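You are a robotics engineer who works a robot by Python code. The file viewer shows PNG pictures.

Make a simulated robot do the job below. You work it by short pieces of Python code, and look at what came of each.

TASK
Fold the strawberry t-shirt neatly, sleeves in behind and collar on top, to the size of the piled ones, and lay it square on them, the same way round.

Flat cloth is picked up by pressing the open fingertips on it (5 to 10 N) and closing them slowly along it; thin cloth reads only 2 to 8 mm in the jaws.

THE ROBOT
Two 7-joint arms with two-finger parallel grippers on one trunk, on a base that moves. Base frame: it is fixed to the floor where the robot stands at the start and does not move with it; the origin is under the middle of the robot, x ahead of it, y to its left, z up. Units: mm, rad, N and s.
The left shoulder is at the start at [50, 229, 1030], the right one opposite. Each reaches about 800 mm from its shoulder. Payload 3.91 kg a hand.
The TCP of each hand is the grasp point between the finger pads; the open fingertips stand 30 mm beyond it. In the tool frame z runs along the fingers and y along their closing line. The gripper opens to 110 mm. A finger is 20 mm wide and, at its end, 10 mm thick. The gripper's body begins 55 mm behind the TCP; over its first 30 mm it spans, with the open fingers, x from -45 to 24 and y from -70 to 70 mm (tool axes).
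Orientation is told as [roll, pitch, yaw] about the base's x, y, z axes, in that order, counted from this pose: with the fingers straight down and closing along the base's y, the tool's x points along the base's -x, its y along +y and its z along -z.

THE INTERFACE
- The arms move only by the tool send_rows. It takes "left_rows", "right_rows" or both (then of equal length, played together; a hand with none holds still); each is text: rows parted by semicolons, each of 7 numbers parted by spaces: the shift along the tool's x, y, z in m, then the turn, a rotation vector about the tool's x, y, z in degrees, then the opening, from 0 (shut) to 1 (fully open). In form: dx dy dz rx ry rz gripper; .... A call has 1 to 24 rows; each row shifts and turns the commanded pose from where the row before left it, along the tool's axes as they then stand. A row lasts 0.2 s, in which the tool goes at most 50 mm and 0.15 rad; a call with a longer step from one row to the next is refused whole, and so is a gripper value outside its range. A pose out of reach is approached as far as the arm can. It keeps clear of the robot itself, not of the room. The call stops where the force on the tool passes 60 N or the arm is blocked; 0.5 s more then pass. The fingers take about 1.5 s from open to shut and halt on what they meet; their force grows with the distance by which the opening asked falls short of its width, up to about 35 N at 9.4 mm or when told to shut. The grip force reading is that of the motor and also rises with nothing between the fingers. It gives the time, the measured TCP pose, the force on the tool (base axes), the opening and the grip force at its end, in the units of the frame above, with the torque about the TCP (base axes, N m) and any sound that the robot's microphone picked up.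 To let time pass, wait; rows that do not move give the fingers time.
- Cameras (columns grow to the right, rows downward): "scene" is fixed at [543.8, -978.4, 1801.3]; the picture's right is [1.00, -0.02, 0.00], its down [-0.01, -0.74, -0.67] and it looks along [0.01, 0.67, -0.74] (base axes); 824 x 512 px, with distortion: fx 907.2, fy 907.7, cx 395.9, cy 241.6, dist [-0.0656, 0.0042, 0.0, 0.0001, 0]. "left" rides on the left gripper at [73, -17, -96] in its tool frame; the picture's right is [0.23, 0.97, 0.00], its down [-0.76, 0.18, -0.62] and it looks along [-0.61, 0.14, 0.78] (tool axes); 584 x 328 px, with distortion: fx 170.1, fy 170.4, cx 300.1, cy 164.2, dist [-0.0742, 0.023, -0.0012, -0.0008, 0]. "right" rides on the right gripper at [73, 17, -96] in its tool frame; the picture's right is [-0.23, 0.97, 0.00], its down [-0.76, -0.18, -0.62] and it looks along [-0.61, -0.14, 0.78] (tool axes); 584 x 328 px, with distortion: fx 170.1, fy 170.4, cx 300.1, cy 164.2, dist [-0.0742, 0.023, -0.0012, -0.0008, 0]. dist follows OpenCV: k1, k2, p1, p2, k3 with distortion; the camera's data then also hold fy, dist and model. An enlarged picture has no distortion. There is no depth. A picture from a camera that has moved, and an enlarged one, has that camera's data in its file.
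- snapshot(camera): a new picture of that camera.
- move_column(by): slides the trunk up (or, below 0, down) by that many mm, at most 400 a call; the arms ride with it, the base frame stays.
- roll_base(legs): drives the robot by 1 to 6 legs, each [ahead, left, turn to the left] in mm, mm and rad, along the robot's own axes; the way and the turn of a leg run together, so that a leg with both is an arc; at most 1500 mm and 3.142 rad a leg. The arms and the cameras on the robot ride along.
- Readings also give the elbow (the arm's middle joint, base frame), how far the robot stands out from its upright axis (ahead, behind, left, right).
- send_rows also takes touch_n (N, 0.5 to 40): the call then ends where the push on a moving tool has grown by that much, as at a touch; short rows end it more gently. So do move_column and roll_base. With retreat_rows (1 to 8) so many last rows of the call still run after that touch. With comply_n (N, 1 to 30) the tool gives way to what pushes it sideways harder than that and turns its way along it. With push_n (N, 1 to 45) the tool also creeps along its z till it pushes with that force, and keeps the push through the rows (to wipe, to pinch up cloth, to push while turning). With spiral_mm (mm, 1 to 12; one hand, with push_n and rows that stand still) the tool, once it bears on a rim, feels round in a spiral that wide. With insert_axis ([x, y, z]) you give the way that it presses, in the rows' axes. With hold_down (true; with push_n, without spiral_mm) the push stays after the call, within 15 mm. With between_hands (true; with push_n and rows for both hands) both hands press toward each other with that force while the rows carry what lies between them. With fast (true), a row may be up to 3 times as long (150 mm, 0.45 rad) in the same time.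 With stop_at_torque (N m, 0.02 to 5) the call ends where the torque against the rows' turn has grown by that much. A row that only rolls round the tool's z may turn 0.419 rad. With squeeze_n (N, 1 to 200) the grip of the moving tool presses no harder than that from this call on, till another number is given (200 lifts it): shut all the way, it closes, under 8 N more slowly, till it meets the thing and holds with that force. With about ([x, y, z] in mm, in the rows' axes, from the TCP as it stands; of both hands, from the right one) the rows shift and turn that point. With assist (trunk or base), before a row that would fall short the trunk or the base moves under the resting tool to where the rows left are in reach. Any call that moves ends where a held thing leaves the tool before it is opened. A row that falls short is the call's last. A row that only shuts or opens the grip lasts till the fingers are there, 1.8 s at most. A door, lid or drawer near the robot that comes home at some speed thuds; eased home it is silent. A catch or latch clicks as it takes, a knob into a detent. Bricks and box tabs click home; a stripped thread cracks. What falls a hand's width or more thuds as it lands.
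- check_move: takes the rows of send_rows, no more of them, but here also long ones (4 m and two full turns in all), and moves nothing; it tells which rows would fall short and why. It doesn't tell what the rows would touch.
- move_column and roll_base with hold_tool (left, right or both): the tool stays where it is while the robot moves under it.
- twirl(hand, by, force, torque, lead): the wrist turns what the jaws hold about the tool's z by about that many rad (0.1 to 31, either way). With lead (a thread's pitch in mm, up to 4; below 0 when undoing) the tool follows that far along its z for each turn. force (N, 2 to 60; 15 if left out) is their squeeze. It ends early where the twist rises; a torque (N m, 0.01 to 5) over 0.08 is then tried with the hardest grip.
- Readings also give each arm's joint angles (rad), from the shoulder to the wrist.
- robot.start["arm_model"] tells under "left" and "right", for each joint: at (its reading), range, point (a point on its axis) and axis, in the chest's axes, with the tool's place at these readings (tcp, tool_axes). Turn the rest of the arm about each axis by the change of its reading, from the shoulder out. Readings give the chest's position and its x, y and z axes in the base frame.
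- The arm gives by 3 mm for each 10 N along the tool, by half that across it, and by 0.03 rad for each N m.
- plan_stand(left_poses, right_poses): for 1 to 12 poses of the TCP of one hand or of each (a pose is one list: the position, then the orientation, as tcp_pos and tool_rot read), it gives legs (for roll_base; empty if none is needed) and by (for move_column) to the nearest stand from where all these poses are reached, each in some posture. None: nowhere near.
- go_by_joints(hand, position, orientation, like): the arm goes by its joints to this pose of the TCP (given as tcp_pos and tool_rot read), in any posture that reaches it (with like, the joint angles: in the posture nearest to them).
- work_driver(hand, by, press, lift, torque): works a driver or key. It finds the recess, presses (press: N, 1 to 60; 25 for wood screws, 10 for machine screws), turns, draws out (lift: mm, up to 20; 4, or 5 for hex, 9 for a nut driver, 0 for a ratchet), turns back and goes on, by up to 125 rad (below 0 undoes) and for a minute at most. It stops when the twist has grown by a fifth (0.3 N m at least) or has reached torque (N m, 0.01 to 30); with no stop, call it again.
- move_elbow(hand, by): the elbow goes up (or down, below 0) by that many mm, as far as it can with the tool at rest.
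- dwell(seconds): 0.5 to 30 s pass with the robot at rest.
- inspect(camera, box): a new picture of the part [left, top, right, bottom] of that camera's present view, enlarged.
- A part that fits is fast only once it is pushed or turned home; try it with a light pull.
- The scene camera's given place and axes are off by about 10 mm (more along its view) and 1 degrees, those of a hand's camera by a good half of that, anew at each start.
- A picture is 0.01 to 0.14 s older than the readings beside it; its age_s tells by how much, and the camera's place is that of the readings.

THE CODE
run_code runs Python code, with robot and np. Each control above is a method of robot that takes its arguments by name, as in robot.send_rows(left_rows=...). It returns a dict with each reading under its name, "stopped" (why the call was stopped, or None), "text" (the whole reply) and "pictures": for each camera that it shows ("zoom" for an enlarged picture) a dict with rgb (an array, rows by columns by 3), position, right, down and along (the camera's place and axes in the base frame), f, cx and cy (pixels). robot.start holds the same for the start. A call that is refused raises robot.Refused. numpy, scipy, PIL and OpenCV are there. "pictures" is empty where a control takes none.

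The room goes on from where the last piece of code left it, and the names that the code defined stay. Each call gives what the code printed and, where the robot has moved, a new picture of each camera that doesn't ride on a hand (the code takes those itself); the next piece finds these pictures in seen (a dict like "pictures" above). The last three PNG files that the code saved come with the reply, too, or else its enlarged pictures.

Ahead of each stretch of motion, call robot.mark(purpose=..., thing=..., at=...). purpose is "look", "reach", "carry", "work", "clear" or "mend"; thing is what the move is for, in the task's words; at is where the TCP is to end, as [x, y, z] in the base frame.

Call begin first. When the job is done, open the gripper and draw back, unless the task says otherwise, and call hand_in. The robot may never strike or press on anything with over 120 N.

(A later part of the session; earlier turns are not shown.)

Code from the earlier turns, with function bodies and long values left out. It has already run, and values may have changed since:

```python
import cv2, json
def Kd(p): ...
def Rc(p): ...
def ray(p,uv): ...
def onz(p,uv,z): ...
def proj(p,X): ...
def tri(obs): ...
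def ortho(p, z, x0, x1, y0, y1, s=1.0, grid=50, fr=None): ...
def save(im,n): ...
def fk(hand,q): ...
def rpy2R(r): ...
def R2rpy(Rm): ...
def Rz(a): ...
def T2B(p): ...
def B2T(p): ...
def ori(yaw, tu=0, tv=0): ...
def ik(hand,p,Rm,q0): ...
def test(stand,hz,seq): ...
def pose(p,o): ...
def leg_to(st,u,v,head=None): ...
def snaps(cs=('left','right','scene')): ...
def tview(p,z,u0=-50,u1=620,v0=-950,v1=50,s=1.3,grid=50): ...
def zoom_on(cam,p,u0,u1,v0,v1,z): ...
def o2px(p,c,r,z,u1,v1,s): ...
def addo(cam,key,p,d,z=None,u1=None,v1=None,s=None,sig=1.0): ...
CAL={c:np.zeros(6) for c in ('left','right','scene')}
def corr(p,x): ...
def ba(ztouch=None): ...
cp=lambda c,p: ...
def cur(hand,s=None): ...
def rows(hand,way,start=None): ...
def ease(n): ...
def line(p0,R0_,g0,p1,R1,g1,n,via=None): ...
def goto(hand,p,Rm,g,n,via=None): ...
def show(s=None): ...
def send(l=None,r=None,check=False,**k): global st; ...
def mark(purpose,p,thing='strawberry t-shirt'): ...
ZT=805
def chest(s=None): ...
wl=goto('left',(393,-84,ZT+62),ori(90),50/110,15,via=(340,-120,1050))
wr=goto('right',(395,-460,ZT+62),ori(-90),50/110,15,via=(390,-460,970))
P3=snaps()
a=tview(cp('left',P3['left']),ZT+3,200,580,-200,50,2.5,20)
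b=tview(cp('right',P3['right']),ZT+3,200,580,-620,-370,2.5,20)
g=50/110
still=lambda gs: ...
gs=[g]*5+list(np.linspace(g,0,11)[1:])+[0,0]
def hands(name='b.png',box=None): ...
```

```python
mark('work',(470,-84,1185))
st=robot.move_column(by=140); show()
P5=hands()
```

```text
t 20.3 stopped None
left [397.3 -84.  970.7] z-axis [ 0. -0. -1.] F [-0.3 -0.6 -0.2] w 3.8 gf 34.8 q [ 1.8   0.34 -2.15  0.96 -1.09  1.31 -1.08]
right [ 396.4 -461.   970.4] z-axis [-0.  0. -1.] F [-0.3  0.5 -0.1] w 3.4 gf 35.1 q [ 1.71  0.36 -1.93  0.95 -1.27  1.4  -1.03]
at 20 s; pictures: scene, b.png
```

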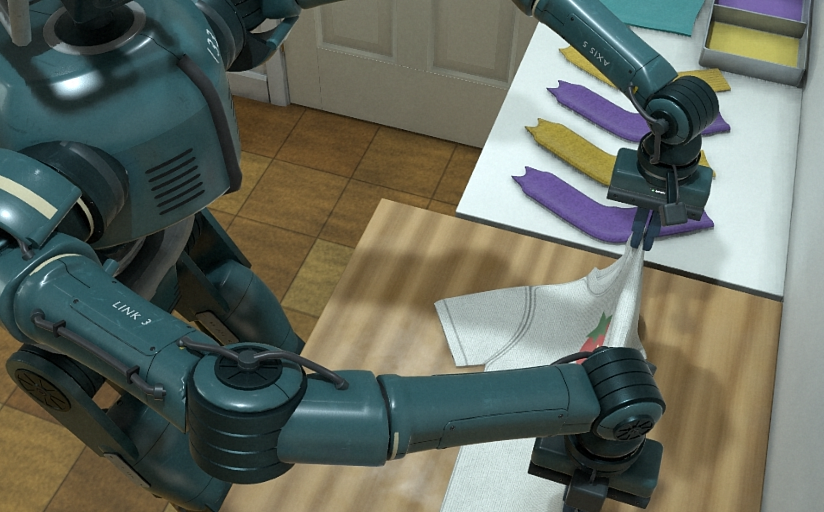

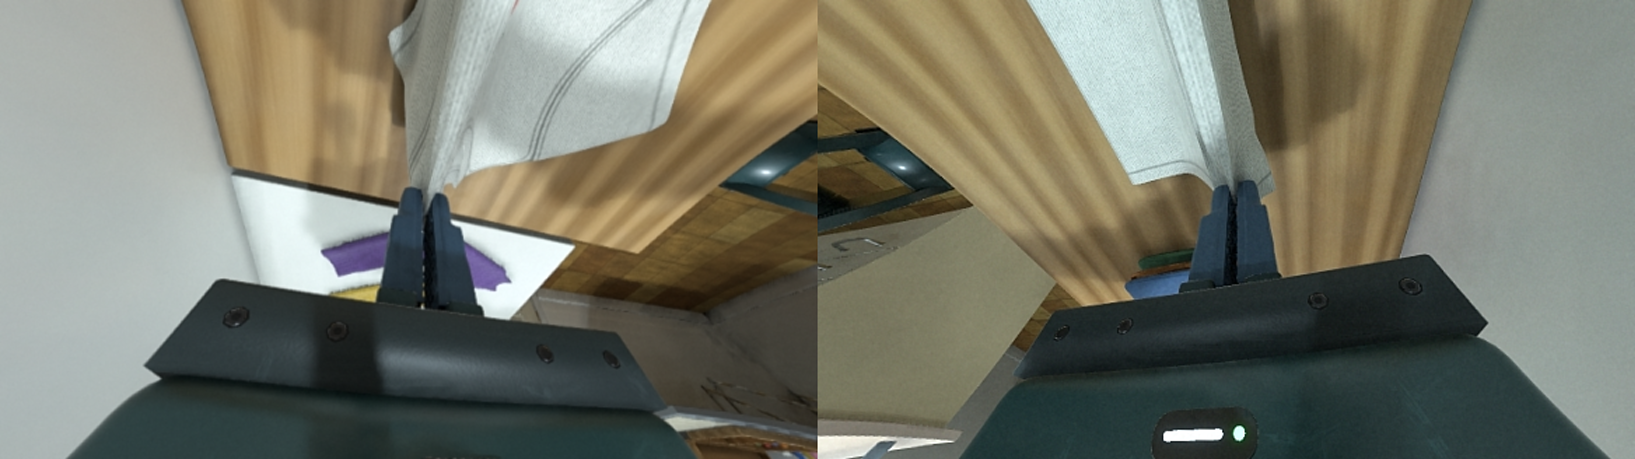

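```python
def tip2tcp(p,Rm): return np.array(p,float)-30*Rm[:,2]
OL,OR=ori(90,25),ori(-90,25)
wl=goto('left',tip2tcp((478,-83,1158),OL),OL,0,12); wr=goto('right',tip2tcp((478,-461,1158),OR),OR,0,12)
wl=[(p,Rm,0) for p,Rm,_ in wl]; wr=[(p,Rm,0) for p,Rm,_ in wr]
send(wl,wr,check=True)
send(wl,wr)
P6=hands()
```

```text
every row is in reach
t 23.6 stopped None
left [ 466.1  -83.2 1185.9] z-axis [ 0.42  0.   -0.91] F [-0.5 -0.4 -0.3] w 3.6 gf 35.3 q [ 2.08  0.28 -2.07  0.77 -1.17  1.3  -1.15]
right [ 464.1 -461.4 1185.8] z-axis [ 0.43  0.01 -0.9 ] F [0.  0.5 0.2] w 3.4 gf 35.7 q [ 2.    0.3  -1.83  0.8  -1.39  1.38 -1.1 ]
["left joints allow a turn about the tool's z of: [1.745, -4.189]", "right joints allow a turn about the tool's z of: [4.189, -1.92]"]
at 24 s; pictures: scene, b.png
```

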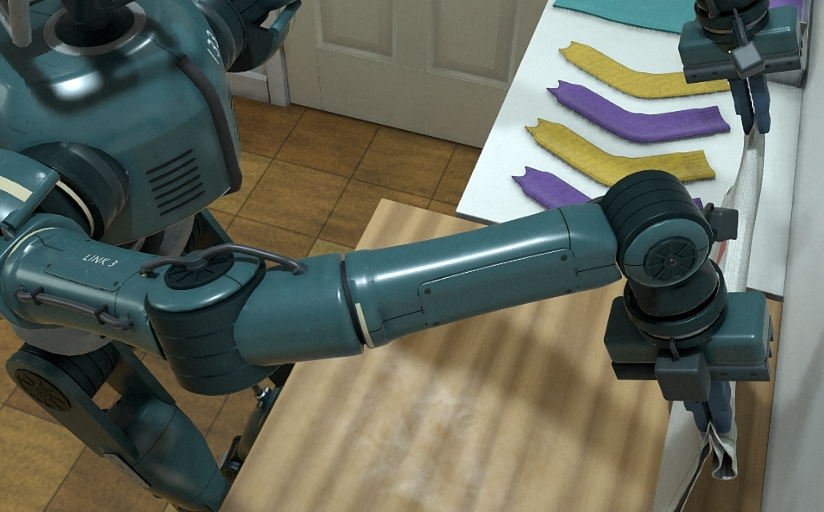

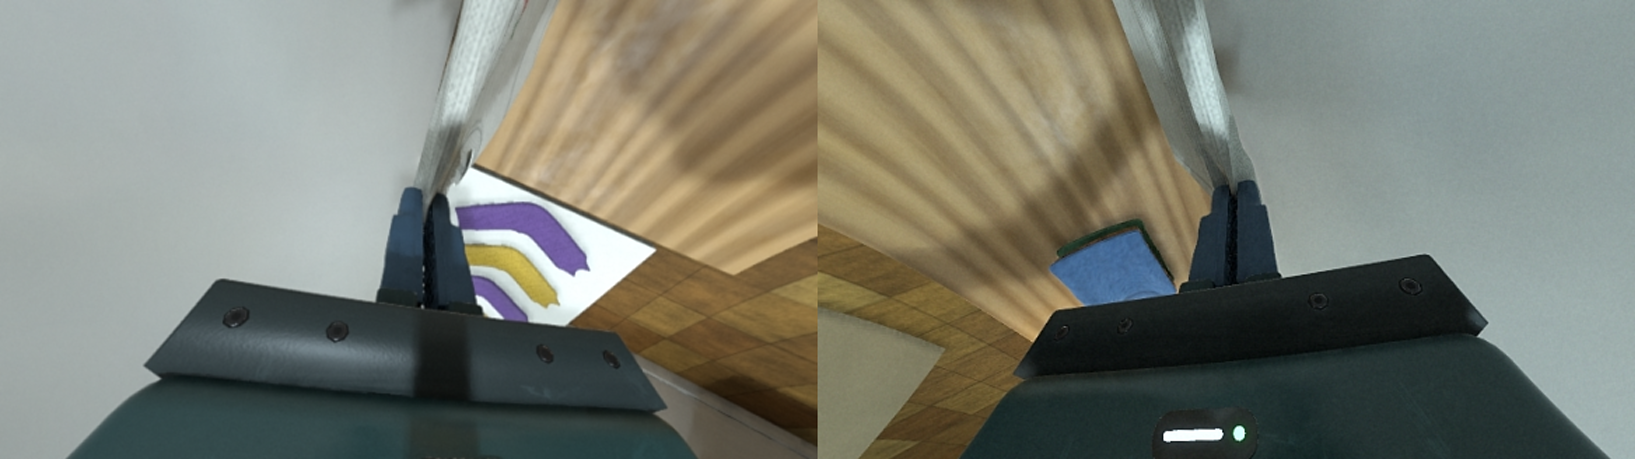

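```python
z=robot.inspect(camera='scene',box=[640,390,800,511])['pictures']['zoom']; save(z['rgb'],'a.png')
hands('b.png',[230,0,430,160])
def laypath(v,O,n=22):
    w=[]
    pts=np.array([(478,1158),(450,1135),(400,1100),(330,1040),(250,965),(180,895),(135,840),(110,816)],float)
    s=np.r_[0,np.cumsum(np.linalg.norm(np.diff(pts,axis=0),axis=1))]
    for t in ease(n):
        w.append((tip2tcp((np.interp(t*s[-1],s,pts[:,0]),v,np.interp(t*s[-1],s,pts[:,1])),O),O,0))
    return w
send(laypath(-83,OL),laypath(-461.5,OR),check=True)
```

```text
every row is in reach
at 24 s; pictures: scene, a.png, b.png
```

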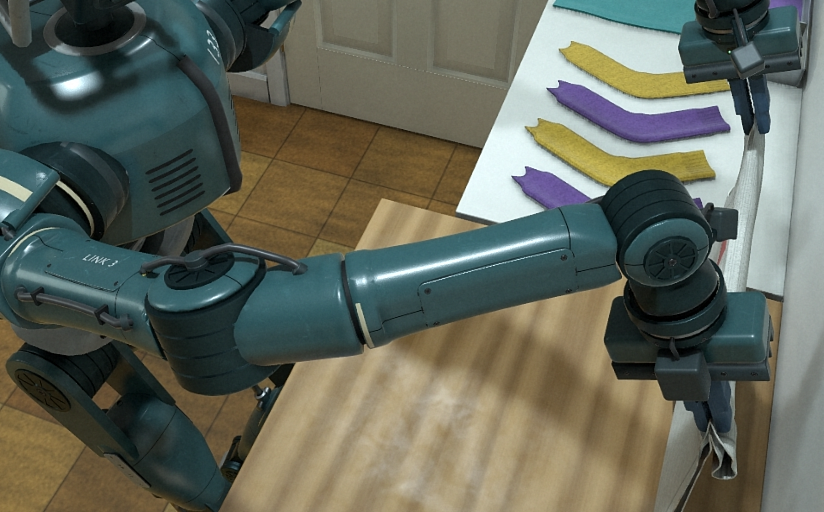

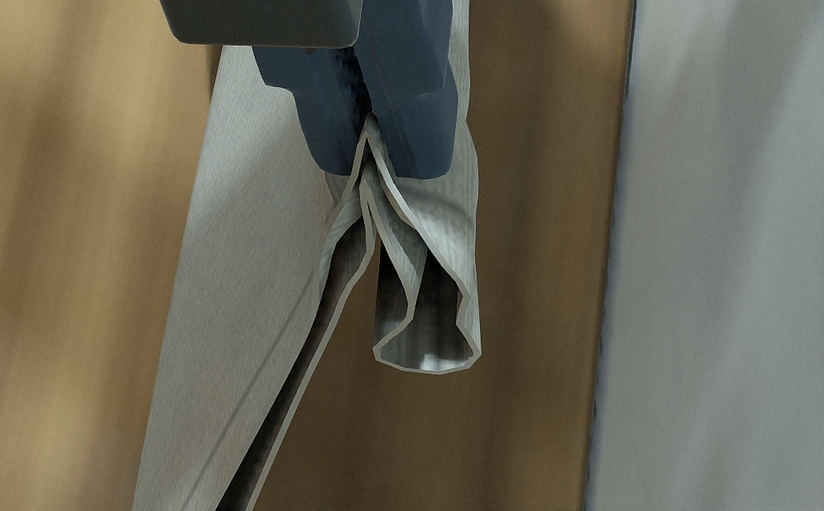

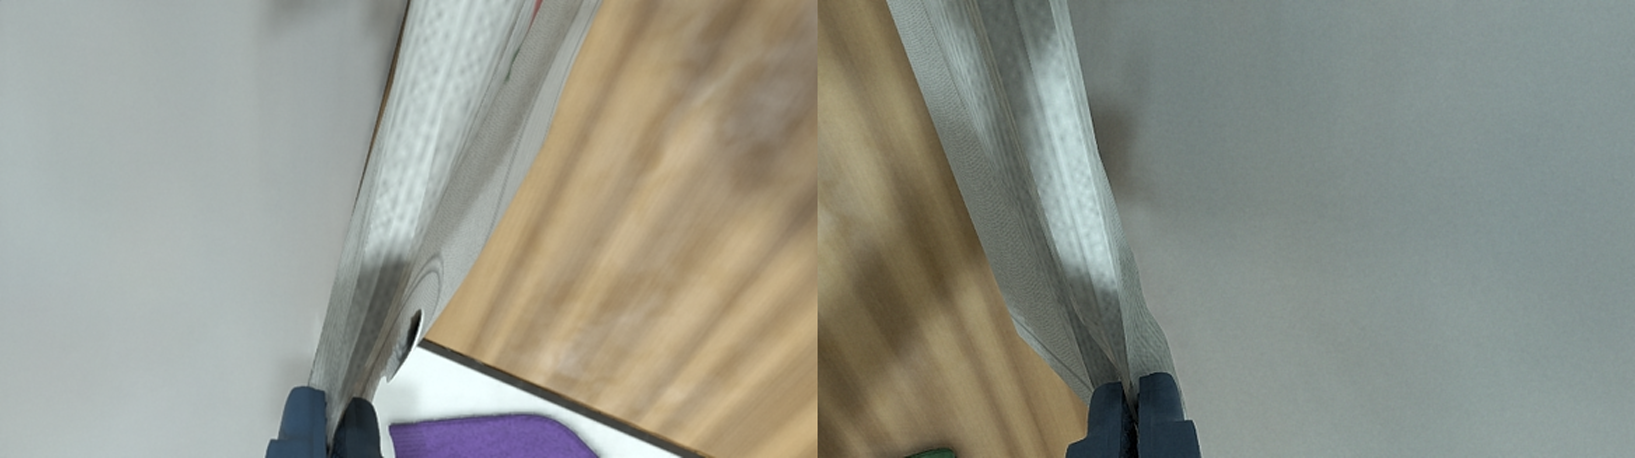

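```python
mark('work',tip2tcp((110,-83,816),OL))
send(laypath(-83,OL,24),laypath(-461.5,OR,24))
P7=hands()
def sview(P=None,name='a.png',u0=-20,u1=620,v0=-560,v1=40,s=1.6,z=None):
    P=P or snaps(('scene',)); save(tview(cp('scene',P['scene']),z or ZT+4,u0,u1,v0,v1,s),name)
sview(P7)
```

```text
t 29.7 stopped None
left [ 97.3 -83.5 842.8] z-axis [ 0.43 -0.   -0.9 ] F [-0.2 -0.2  0.1] w 3.6 gf 34.6 q [ 1.44  0.95 -2.2   2.47 -2.69  1.28  0.26]
right [  97.3 -460.7  845. ] z-axis [ 0.42  0.   -0.91] F [ 0.2 -0.2  0.6] w 3.4 gf 34.6 q [ 1.47  0.88 -2.21  2.47 -2.65  1.3   0.3 ]
["left joints allow a turn about the tool's z of: [3.491, -3.491]", "right joints allow a turn about the tool's z of: [3.491, -3.491]"]
at 30 s; pictures: scene, b.png, a.png
```

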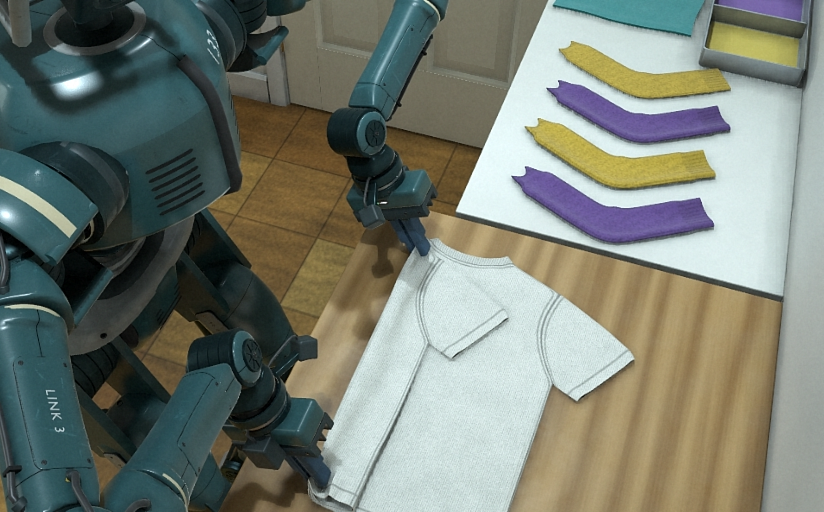

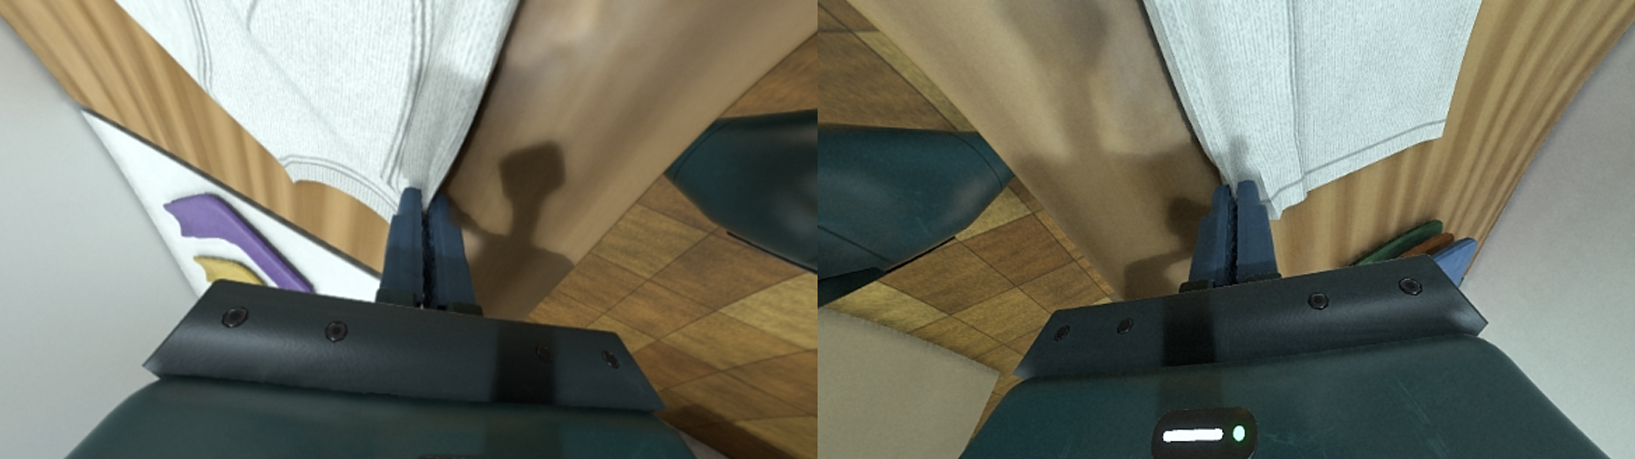

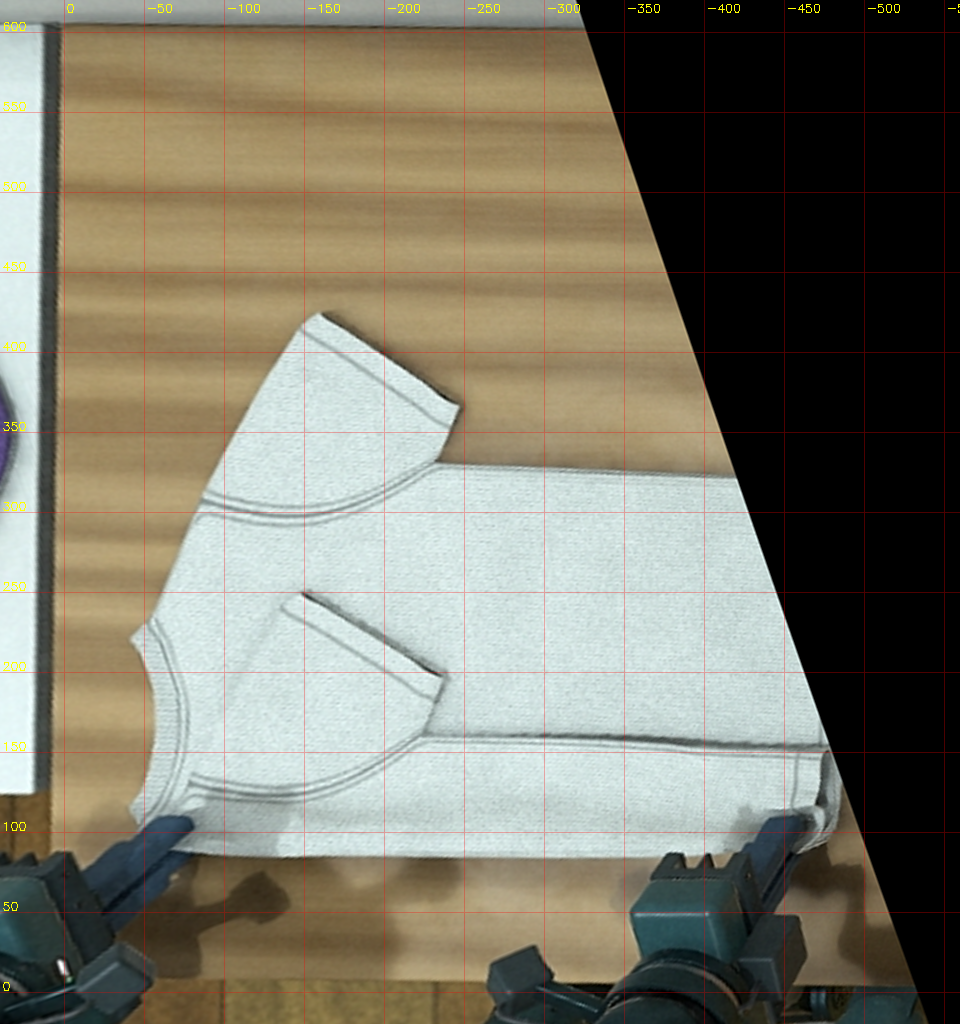

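```python
def tips(hand,s=None):
    p,Rm=cur(hand,s); return p+30*Rm[:,2]
def rel(hand,yaw):
    t=tips(hand); w=[]
    for du,dz,tl,gg in [(0,2,25,.10),(0,4,25,.2),(-1,6,25,.25),(-5,14,20,.27),(-8,28,13,.27),(-4,48,6,.27),(15,70,0,.27),(45,88,0,.27)]:
        O=ori(yaw,tl); w.append((tip2tcp(t+[du,0,dz],O),O,gg))
    return w
wl,wr=rel('left',90),rel('right',-90)
send(wl,wr,check=True)
mark('clear',wl[-1][0])
send(wl,wr)
P8=hands(); sview(P8)
save(np.hstack([tview(cp('left',P8['left']),ZT+5,40,460,-260,10,2.2,20),tview(cp('right',P8['right']),ZT+5,40,460,-620,-340,2.2,20)]),'c.png')
```

```text
every row is in reach
t 32.5 stopped None
left [155.3 -83.2 933.2] z-axis [-0.01  0.   -1.  ] F [-0.3 -0.2 -0.2] w 30.3 gf 0.0 q [ 1.76  0.9  -1.96  2.16 -1.6   1.31 -0.34]
right [ 153.2 -460.8  934.8] z-axis [ 0. -0. -1.] F [ 0.1 -0.1  0.1] w 30.2 gf 0.1 q [ 1.79  0.86 -1.99  2.17 -1.59  1.28 -0.29]
["left joints allow a turn about the tool's z of: [2.618, -3.316]", "right joints allow a turn about the tool's z of: [3.316, -2.618]"]
at 33 s; pictures: scene, b.png, a.png, c.png
```

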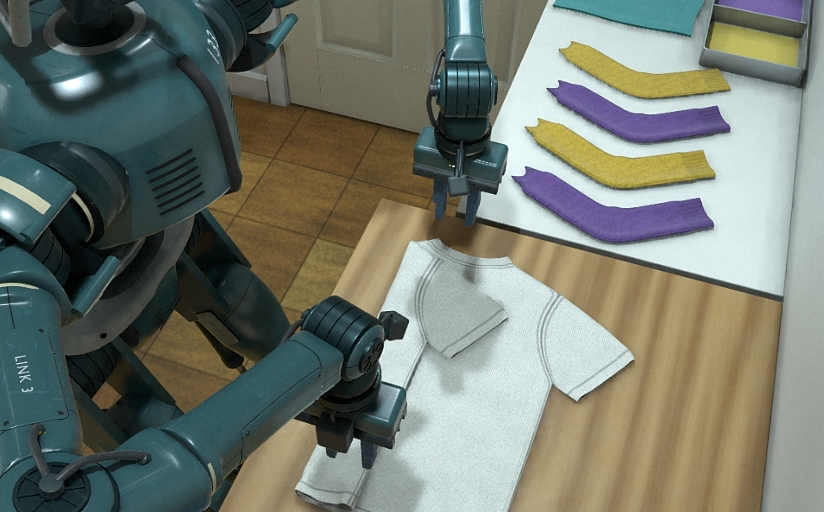

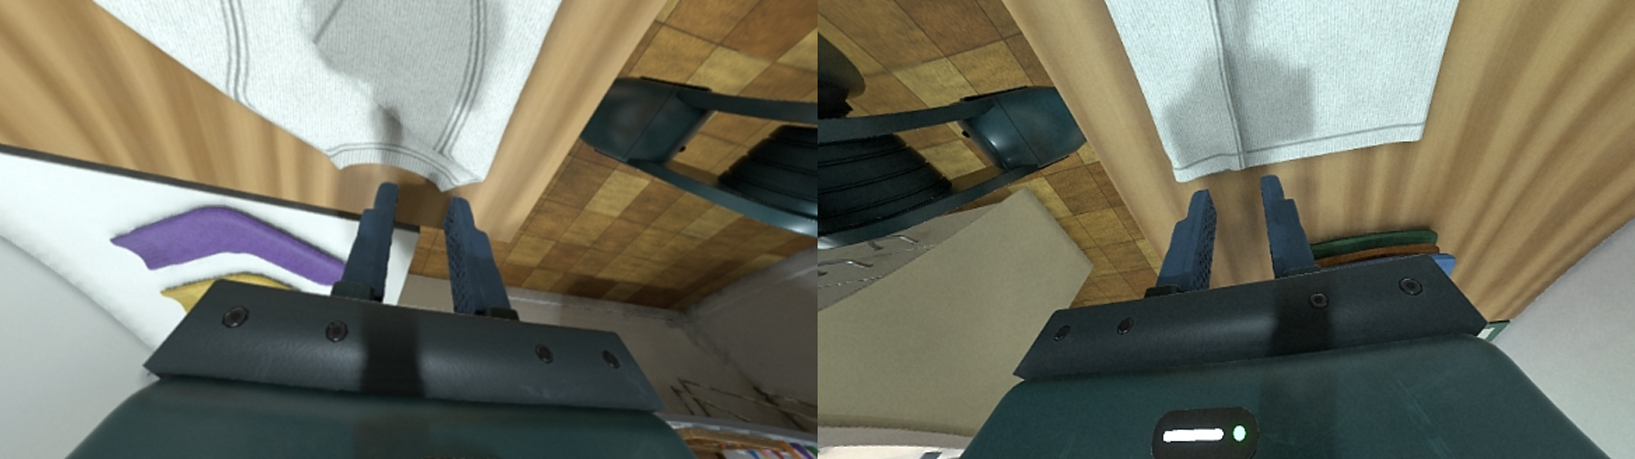

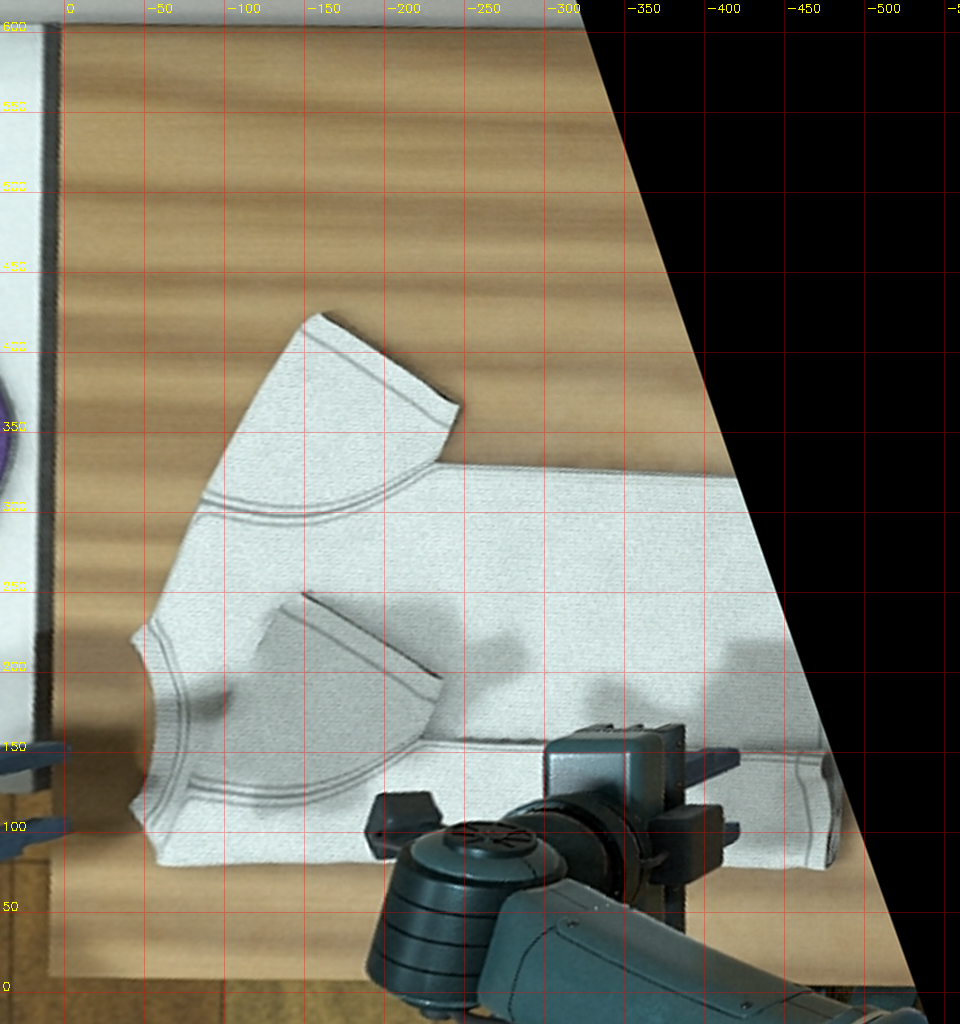

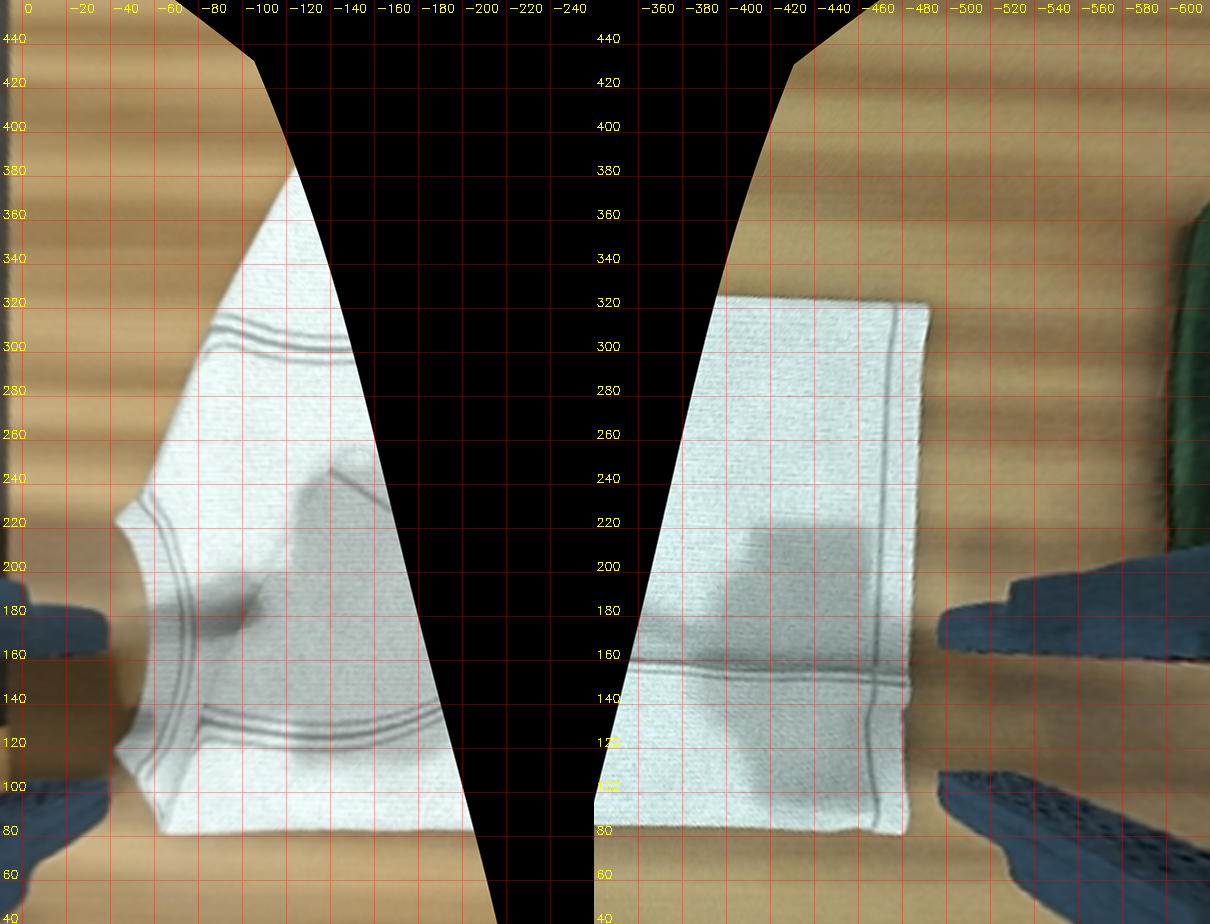

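```python
CH={'left':CAL['left']+np.array([0,0,0,-4.3,0,0]),'right':CAL['right']+np.array([0,0,0,2.3,0,0])}
ch=lambda c,p: corr(p,CH[c])
g=30/110
print(chest())
wl=goto('left',(403,-168,ZT+56),ori(56),g,10,via=(340,-150,930)); wr=goto('right',(307,-470,ZT+56),ori(-90),g,10,via=(280,-468,930))
send(wl+[((403,-168,ZT+29),ori(56),g)],wr+[((307,-470,ZT+29),ori(-90),g)],check=True)
print(ik('left',np.array((403,-168,ZT+29))-chest(),ori(56),np.array([1.5,0.3,-2,0.6,-1.2,1.3,-1.5])))
```

```text
[-211.5250747  -278.05372282 1169.9       ]
every row is in reach
(array([ 1.44287902,  0.06204011, -2.00972279,  0.59202761, -1.26283542,
        1.21867939, -1.6608225 ]), np.float64(0.000854902249513473))
at 33 s; pictures: scene
```

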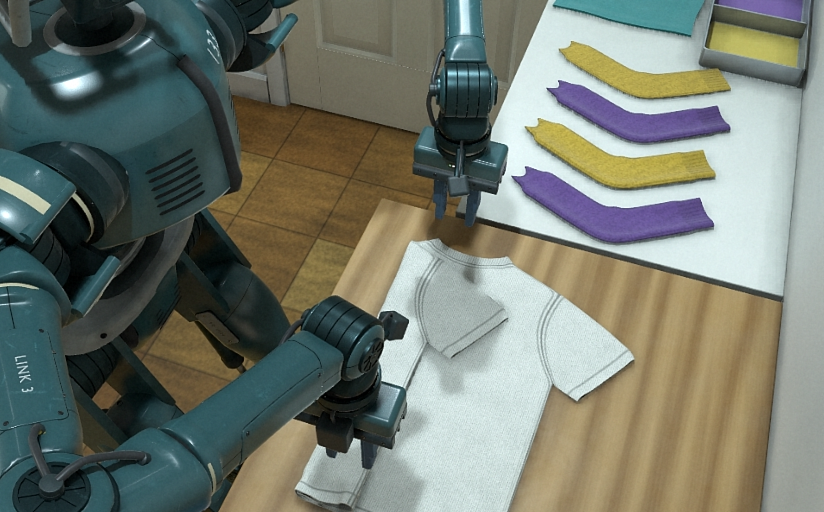

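```python
mark('reach',(403,-168,ZT+31))
send(wl,wr)
def fingers_on(im,hand,u1,v1,s,w,p=None,Rm=None):
    if p is None: p,Rm=cur(hand)
    for sg in (-1,1):
        pts=[p+Rm[:,0]*x+Rm[:,1]*sg*(w/2+y) for x,y in [(-10,0),(10,0),(10,10),(-10,10)]]
        cv2.polylines(im,[np.array([[(v1-q[1])*s,(u1-q[0])*s] for q in pts]).round().astype(np.int32)],True,(0,255,0),1)
    return im
P9=snaps()
a=fingers_on(tview(ch('left',P9['left']),ZT+5,200,480,-280,-20,2.8,20),'left',480,-20,2.8,30)
b=fingers_on(tview(ch('right',P9['right']),ZT+5,60,340,-600,-340,2.8,20),'right',340,-340,2.8,30)
save(np.hstack([a,b]),'a.png')
```

```text
t 35.7 stopped None
left [ 402.4 -168.3  861.9] z-axis [ 0. -0. -1.] F [-0.4 -0.   0. ] w 30.3 gf 0.1 q [ 1.45  0.12 -1.83  0.69 -1.43  1.3  -1.6 ]
right [ 307.9 -469.8  862.5] z-axis [ 0. -0. -1.] F [-0.1  0.1  0.2] w 30.2 gf 0.1 q [ 1.58  0.59 -1.96  1.44 -1.52  1.18 -0.72]
["left joints allow a turn about the tool's z of: [1.396, -4.538]", "right joints allow a turn about the tool's z of: [3.665, -2.269]"]
at 36 s; pictures: scene, a.png
```

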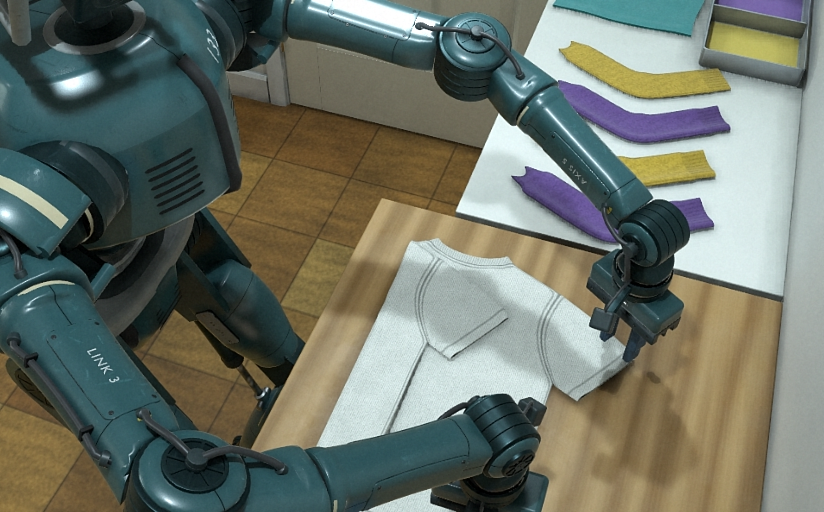

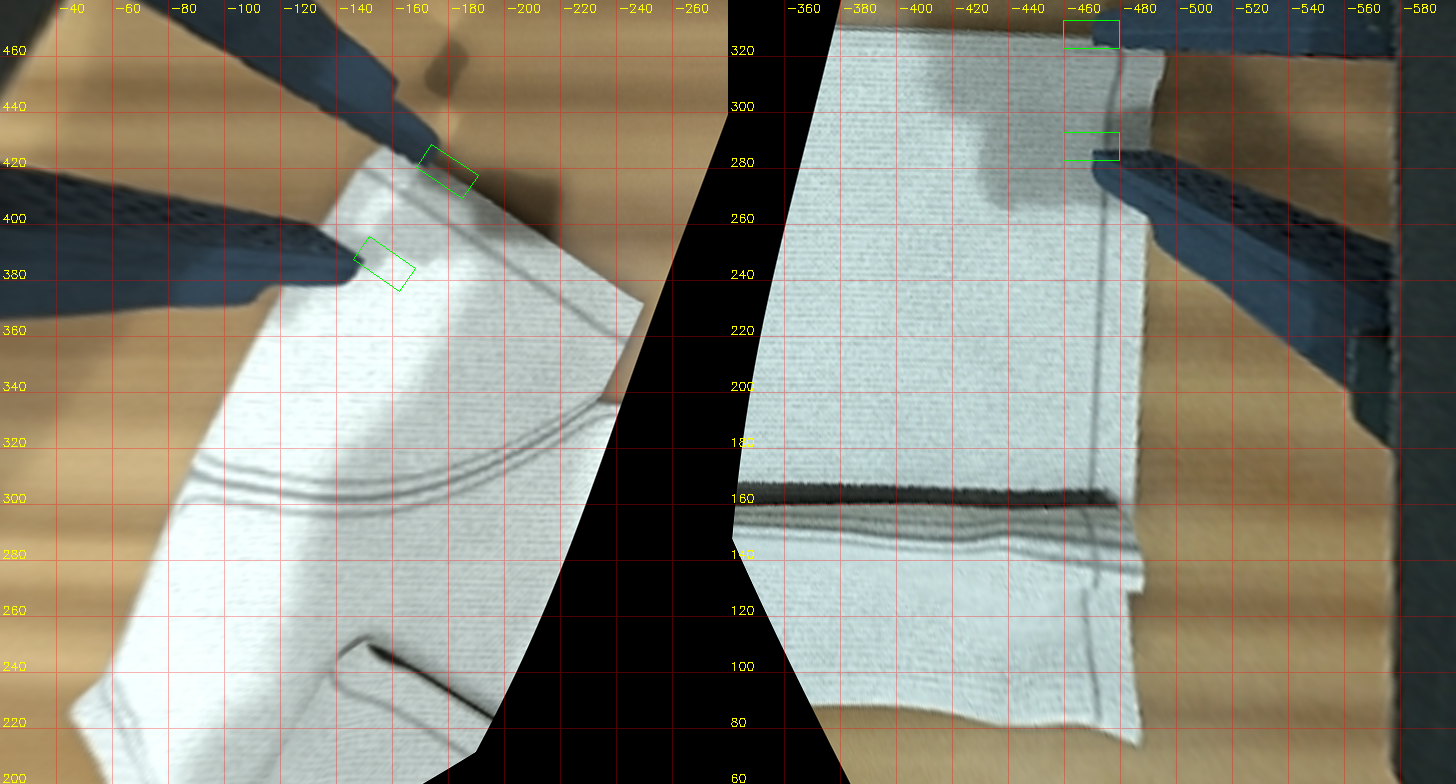

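```python
GL=np.array((398.5,-166.,ZT+39)); GR=np.array((305.5,-470.,ZT+39))
send(goto('left',GL,ori(56),g,2),goto('right',GR,ori(-90),g,2))
def pinch_rows(g,dy,n0=7,n=8):
    r=['0 0 0 0 0 0 %.3f'%g]*n0
    r+=['0 %.5f 0 0 0 0 %.3f'%(dy/1000/n,x) for x in np.linspace(g,0,n+1)[1:]]
    return '; '.join(r+['0 0 0 0 0 0 0']*2)
send(pinch_rows(g,12),pinch_rows(g,-12),push_n=7)
P10=hands(); hands('c.png',[200,80,400,230])
```

```text
t 36.6 stopped None
left [ 398.8 -166.3  844.7] z-axis [ 0.    0.01 -1.  ] F [-0.3 -0.2  0.1] w 30.3 gf 0.0 q [ 1.42  0.12 -1.84  0.68 -1.44  1.28 -1.6 ]
right [ 305.6 -469.5  843.6] z-axis [-0.   -0.01 -1.  ] F [-0.   0.1  0.3] w 30.2 gf 0.0 q [ 1.54  0.57 -1.97  1.42 -1.53  1.16 -0.74]
["left joints allow a turn about the tool's z of: [1.396, -4.538]", "right joints allow a turn about the tool's z of: [3.665, -2.269]"]
t 40.1 stopped None
left [ 390.1 -160.6  836. ] z-axis [-0. -0. -1.] F [ 0.5 -1.7  6.8] w 3.6 gf 34.9 q [ 1.41  0.16 -1.85  0.75 -1.45  1.25 -1.57]
right [ 294.5 -468.9  834.2] z-axis [-0. -0. -1.] F [2.3 0.1 6.7] w 2.5 gf 13.6 q [ 1.52  0.59 -1.98  1.46 -1.56  1.13 -0.7 ]
["left joints allow a turn about the tool's z of: [1.396, -4.538]", "right joints allow a turn about the tool's z of: [3.665, -2.269]"]
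at 40 s; pictures: scene, b.png, c.png
```

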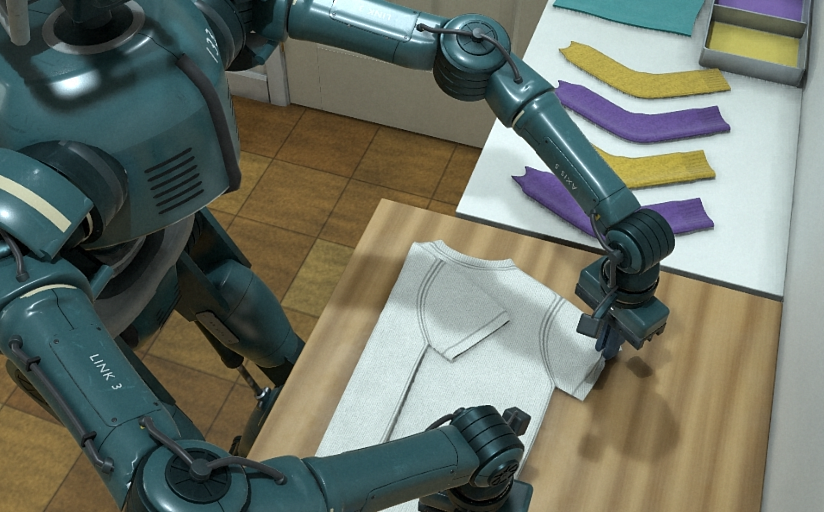

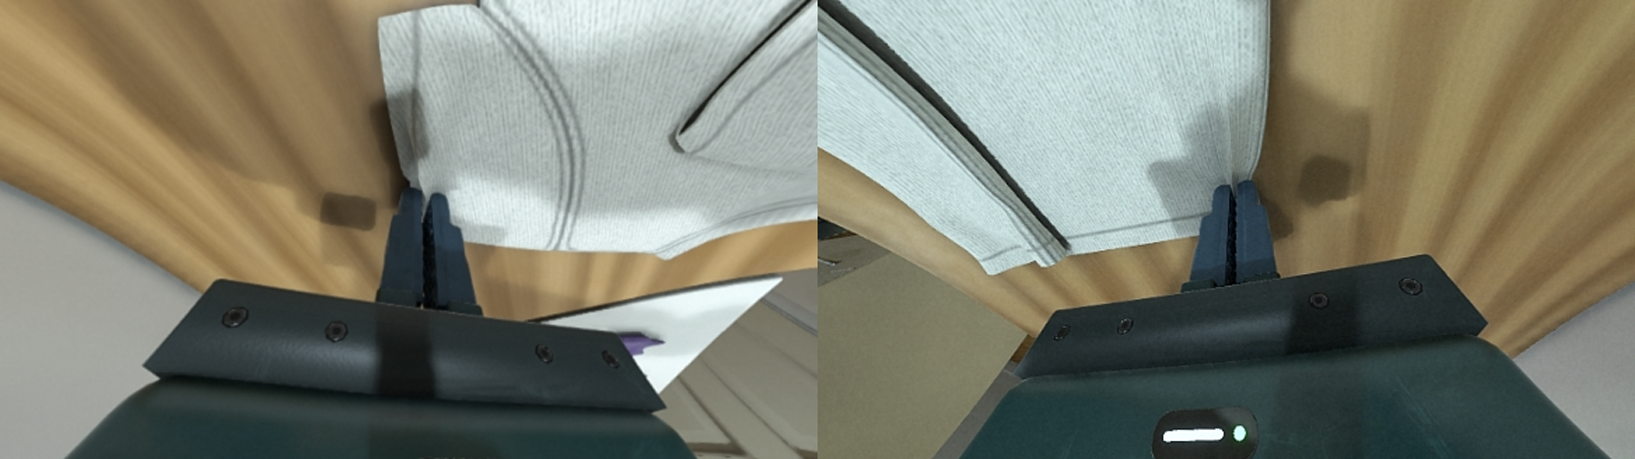

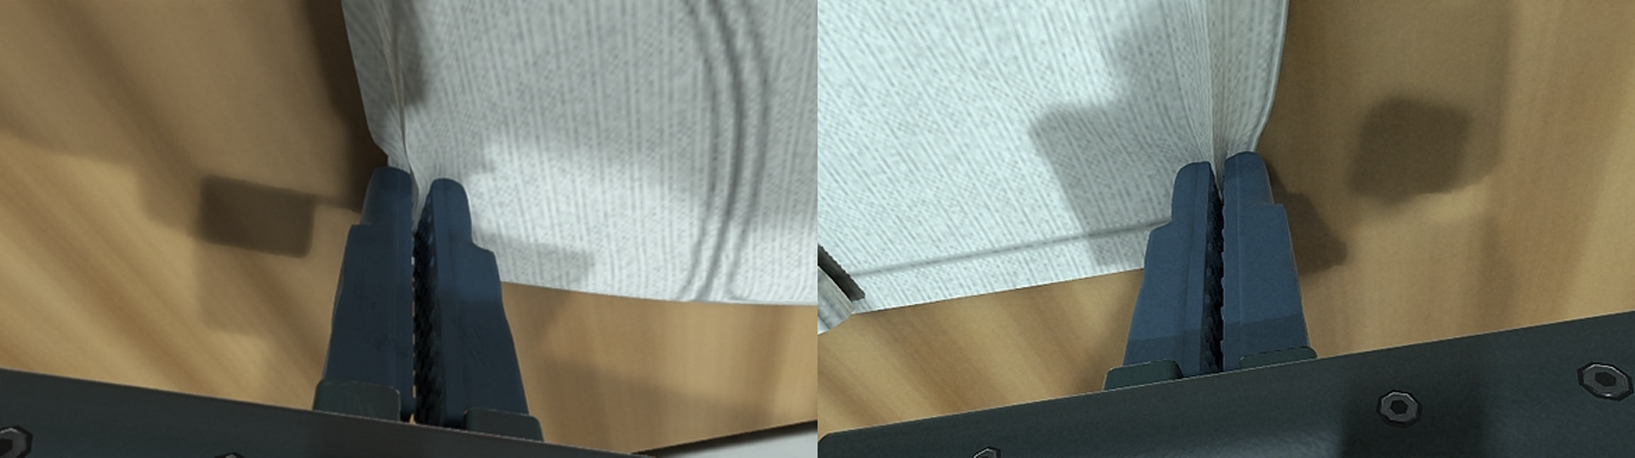

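```python
sview(P10)
def arc(hand,end,h,yaw0,yaw1,tu1,n,tv1=0,tu0=0,tv0=0):
    t0=tips(hand); end=np.array(end,float); w=[]
    for s in ease(n):
        a=np.pi*s; f=(1-np.cos(a))/2
        p=t0+(end-t0)*f+np.array([0,0,h*np.sin(a)])
        O=ori(yaw0+(yaw1-yaw0)*s,tu0+(tu1-tu0)*s,tv0+(tv1-tv0)*s); w.append((tip2tcp(p,O),O,0))
    return w
wl=arc('left',(147,-160,826),90,56,120,28,20); wr=arc('right',(228,-468,821),26,-90,-90,30,20)
send(wl,wr,check=True)
```

```text
every row is in reach
at 40 s; pictures: scene, a.png
```

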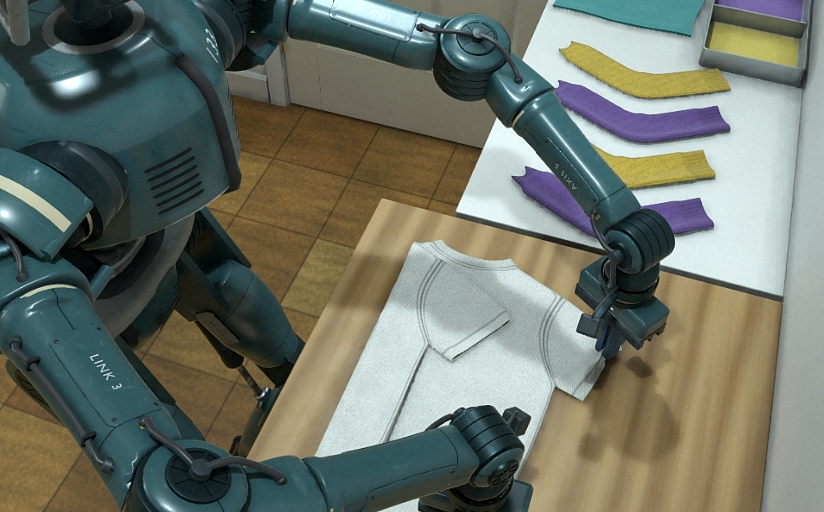

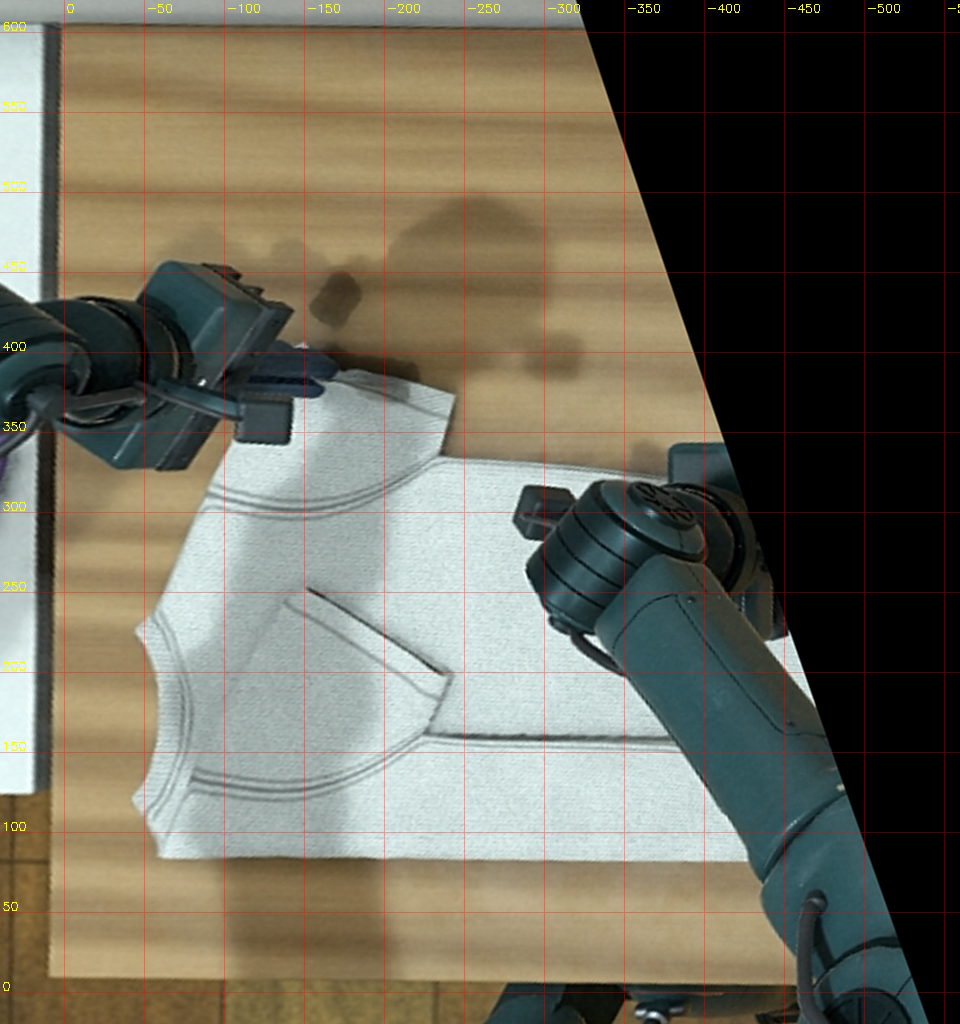

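```python
wl=arc('left',(150,-159,826),90,56,120,28,20); wr=arc('right',(228,-468,821),26,-90,-90,30,20)
mark('work',wl[-1][0])
send(wl,wr)
P11=hands(); sview(P11)
```

```text
t 44.6 stopped None
left [ 134.1 -158.9  848.1] z-axis [ 0.47  0.01 -0.88] F [-0.3  0.1  0.5] w 3.6 gf 34.7 q [ 1.43  0.62 -2.08  2.32 -2.56  1.4   0.89]
right [ 212.  -469.   843.1] z-axis [ 0.5   0.   -0.87] F [ 0.  -0.1  0.3] w 2.5 gf 13.2 q [ 1.52  0.85 -2.11  2.15 -2.53  1.1   0.1 ]
["left joints allow a turn about the tool's z of: [4.363, -2.793]", "right joints allow a turn about the tool's z of: [3.84, -3.491]"]
at 45 s; pictures: scene, b.png, a.png
```

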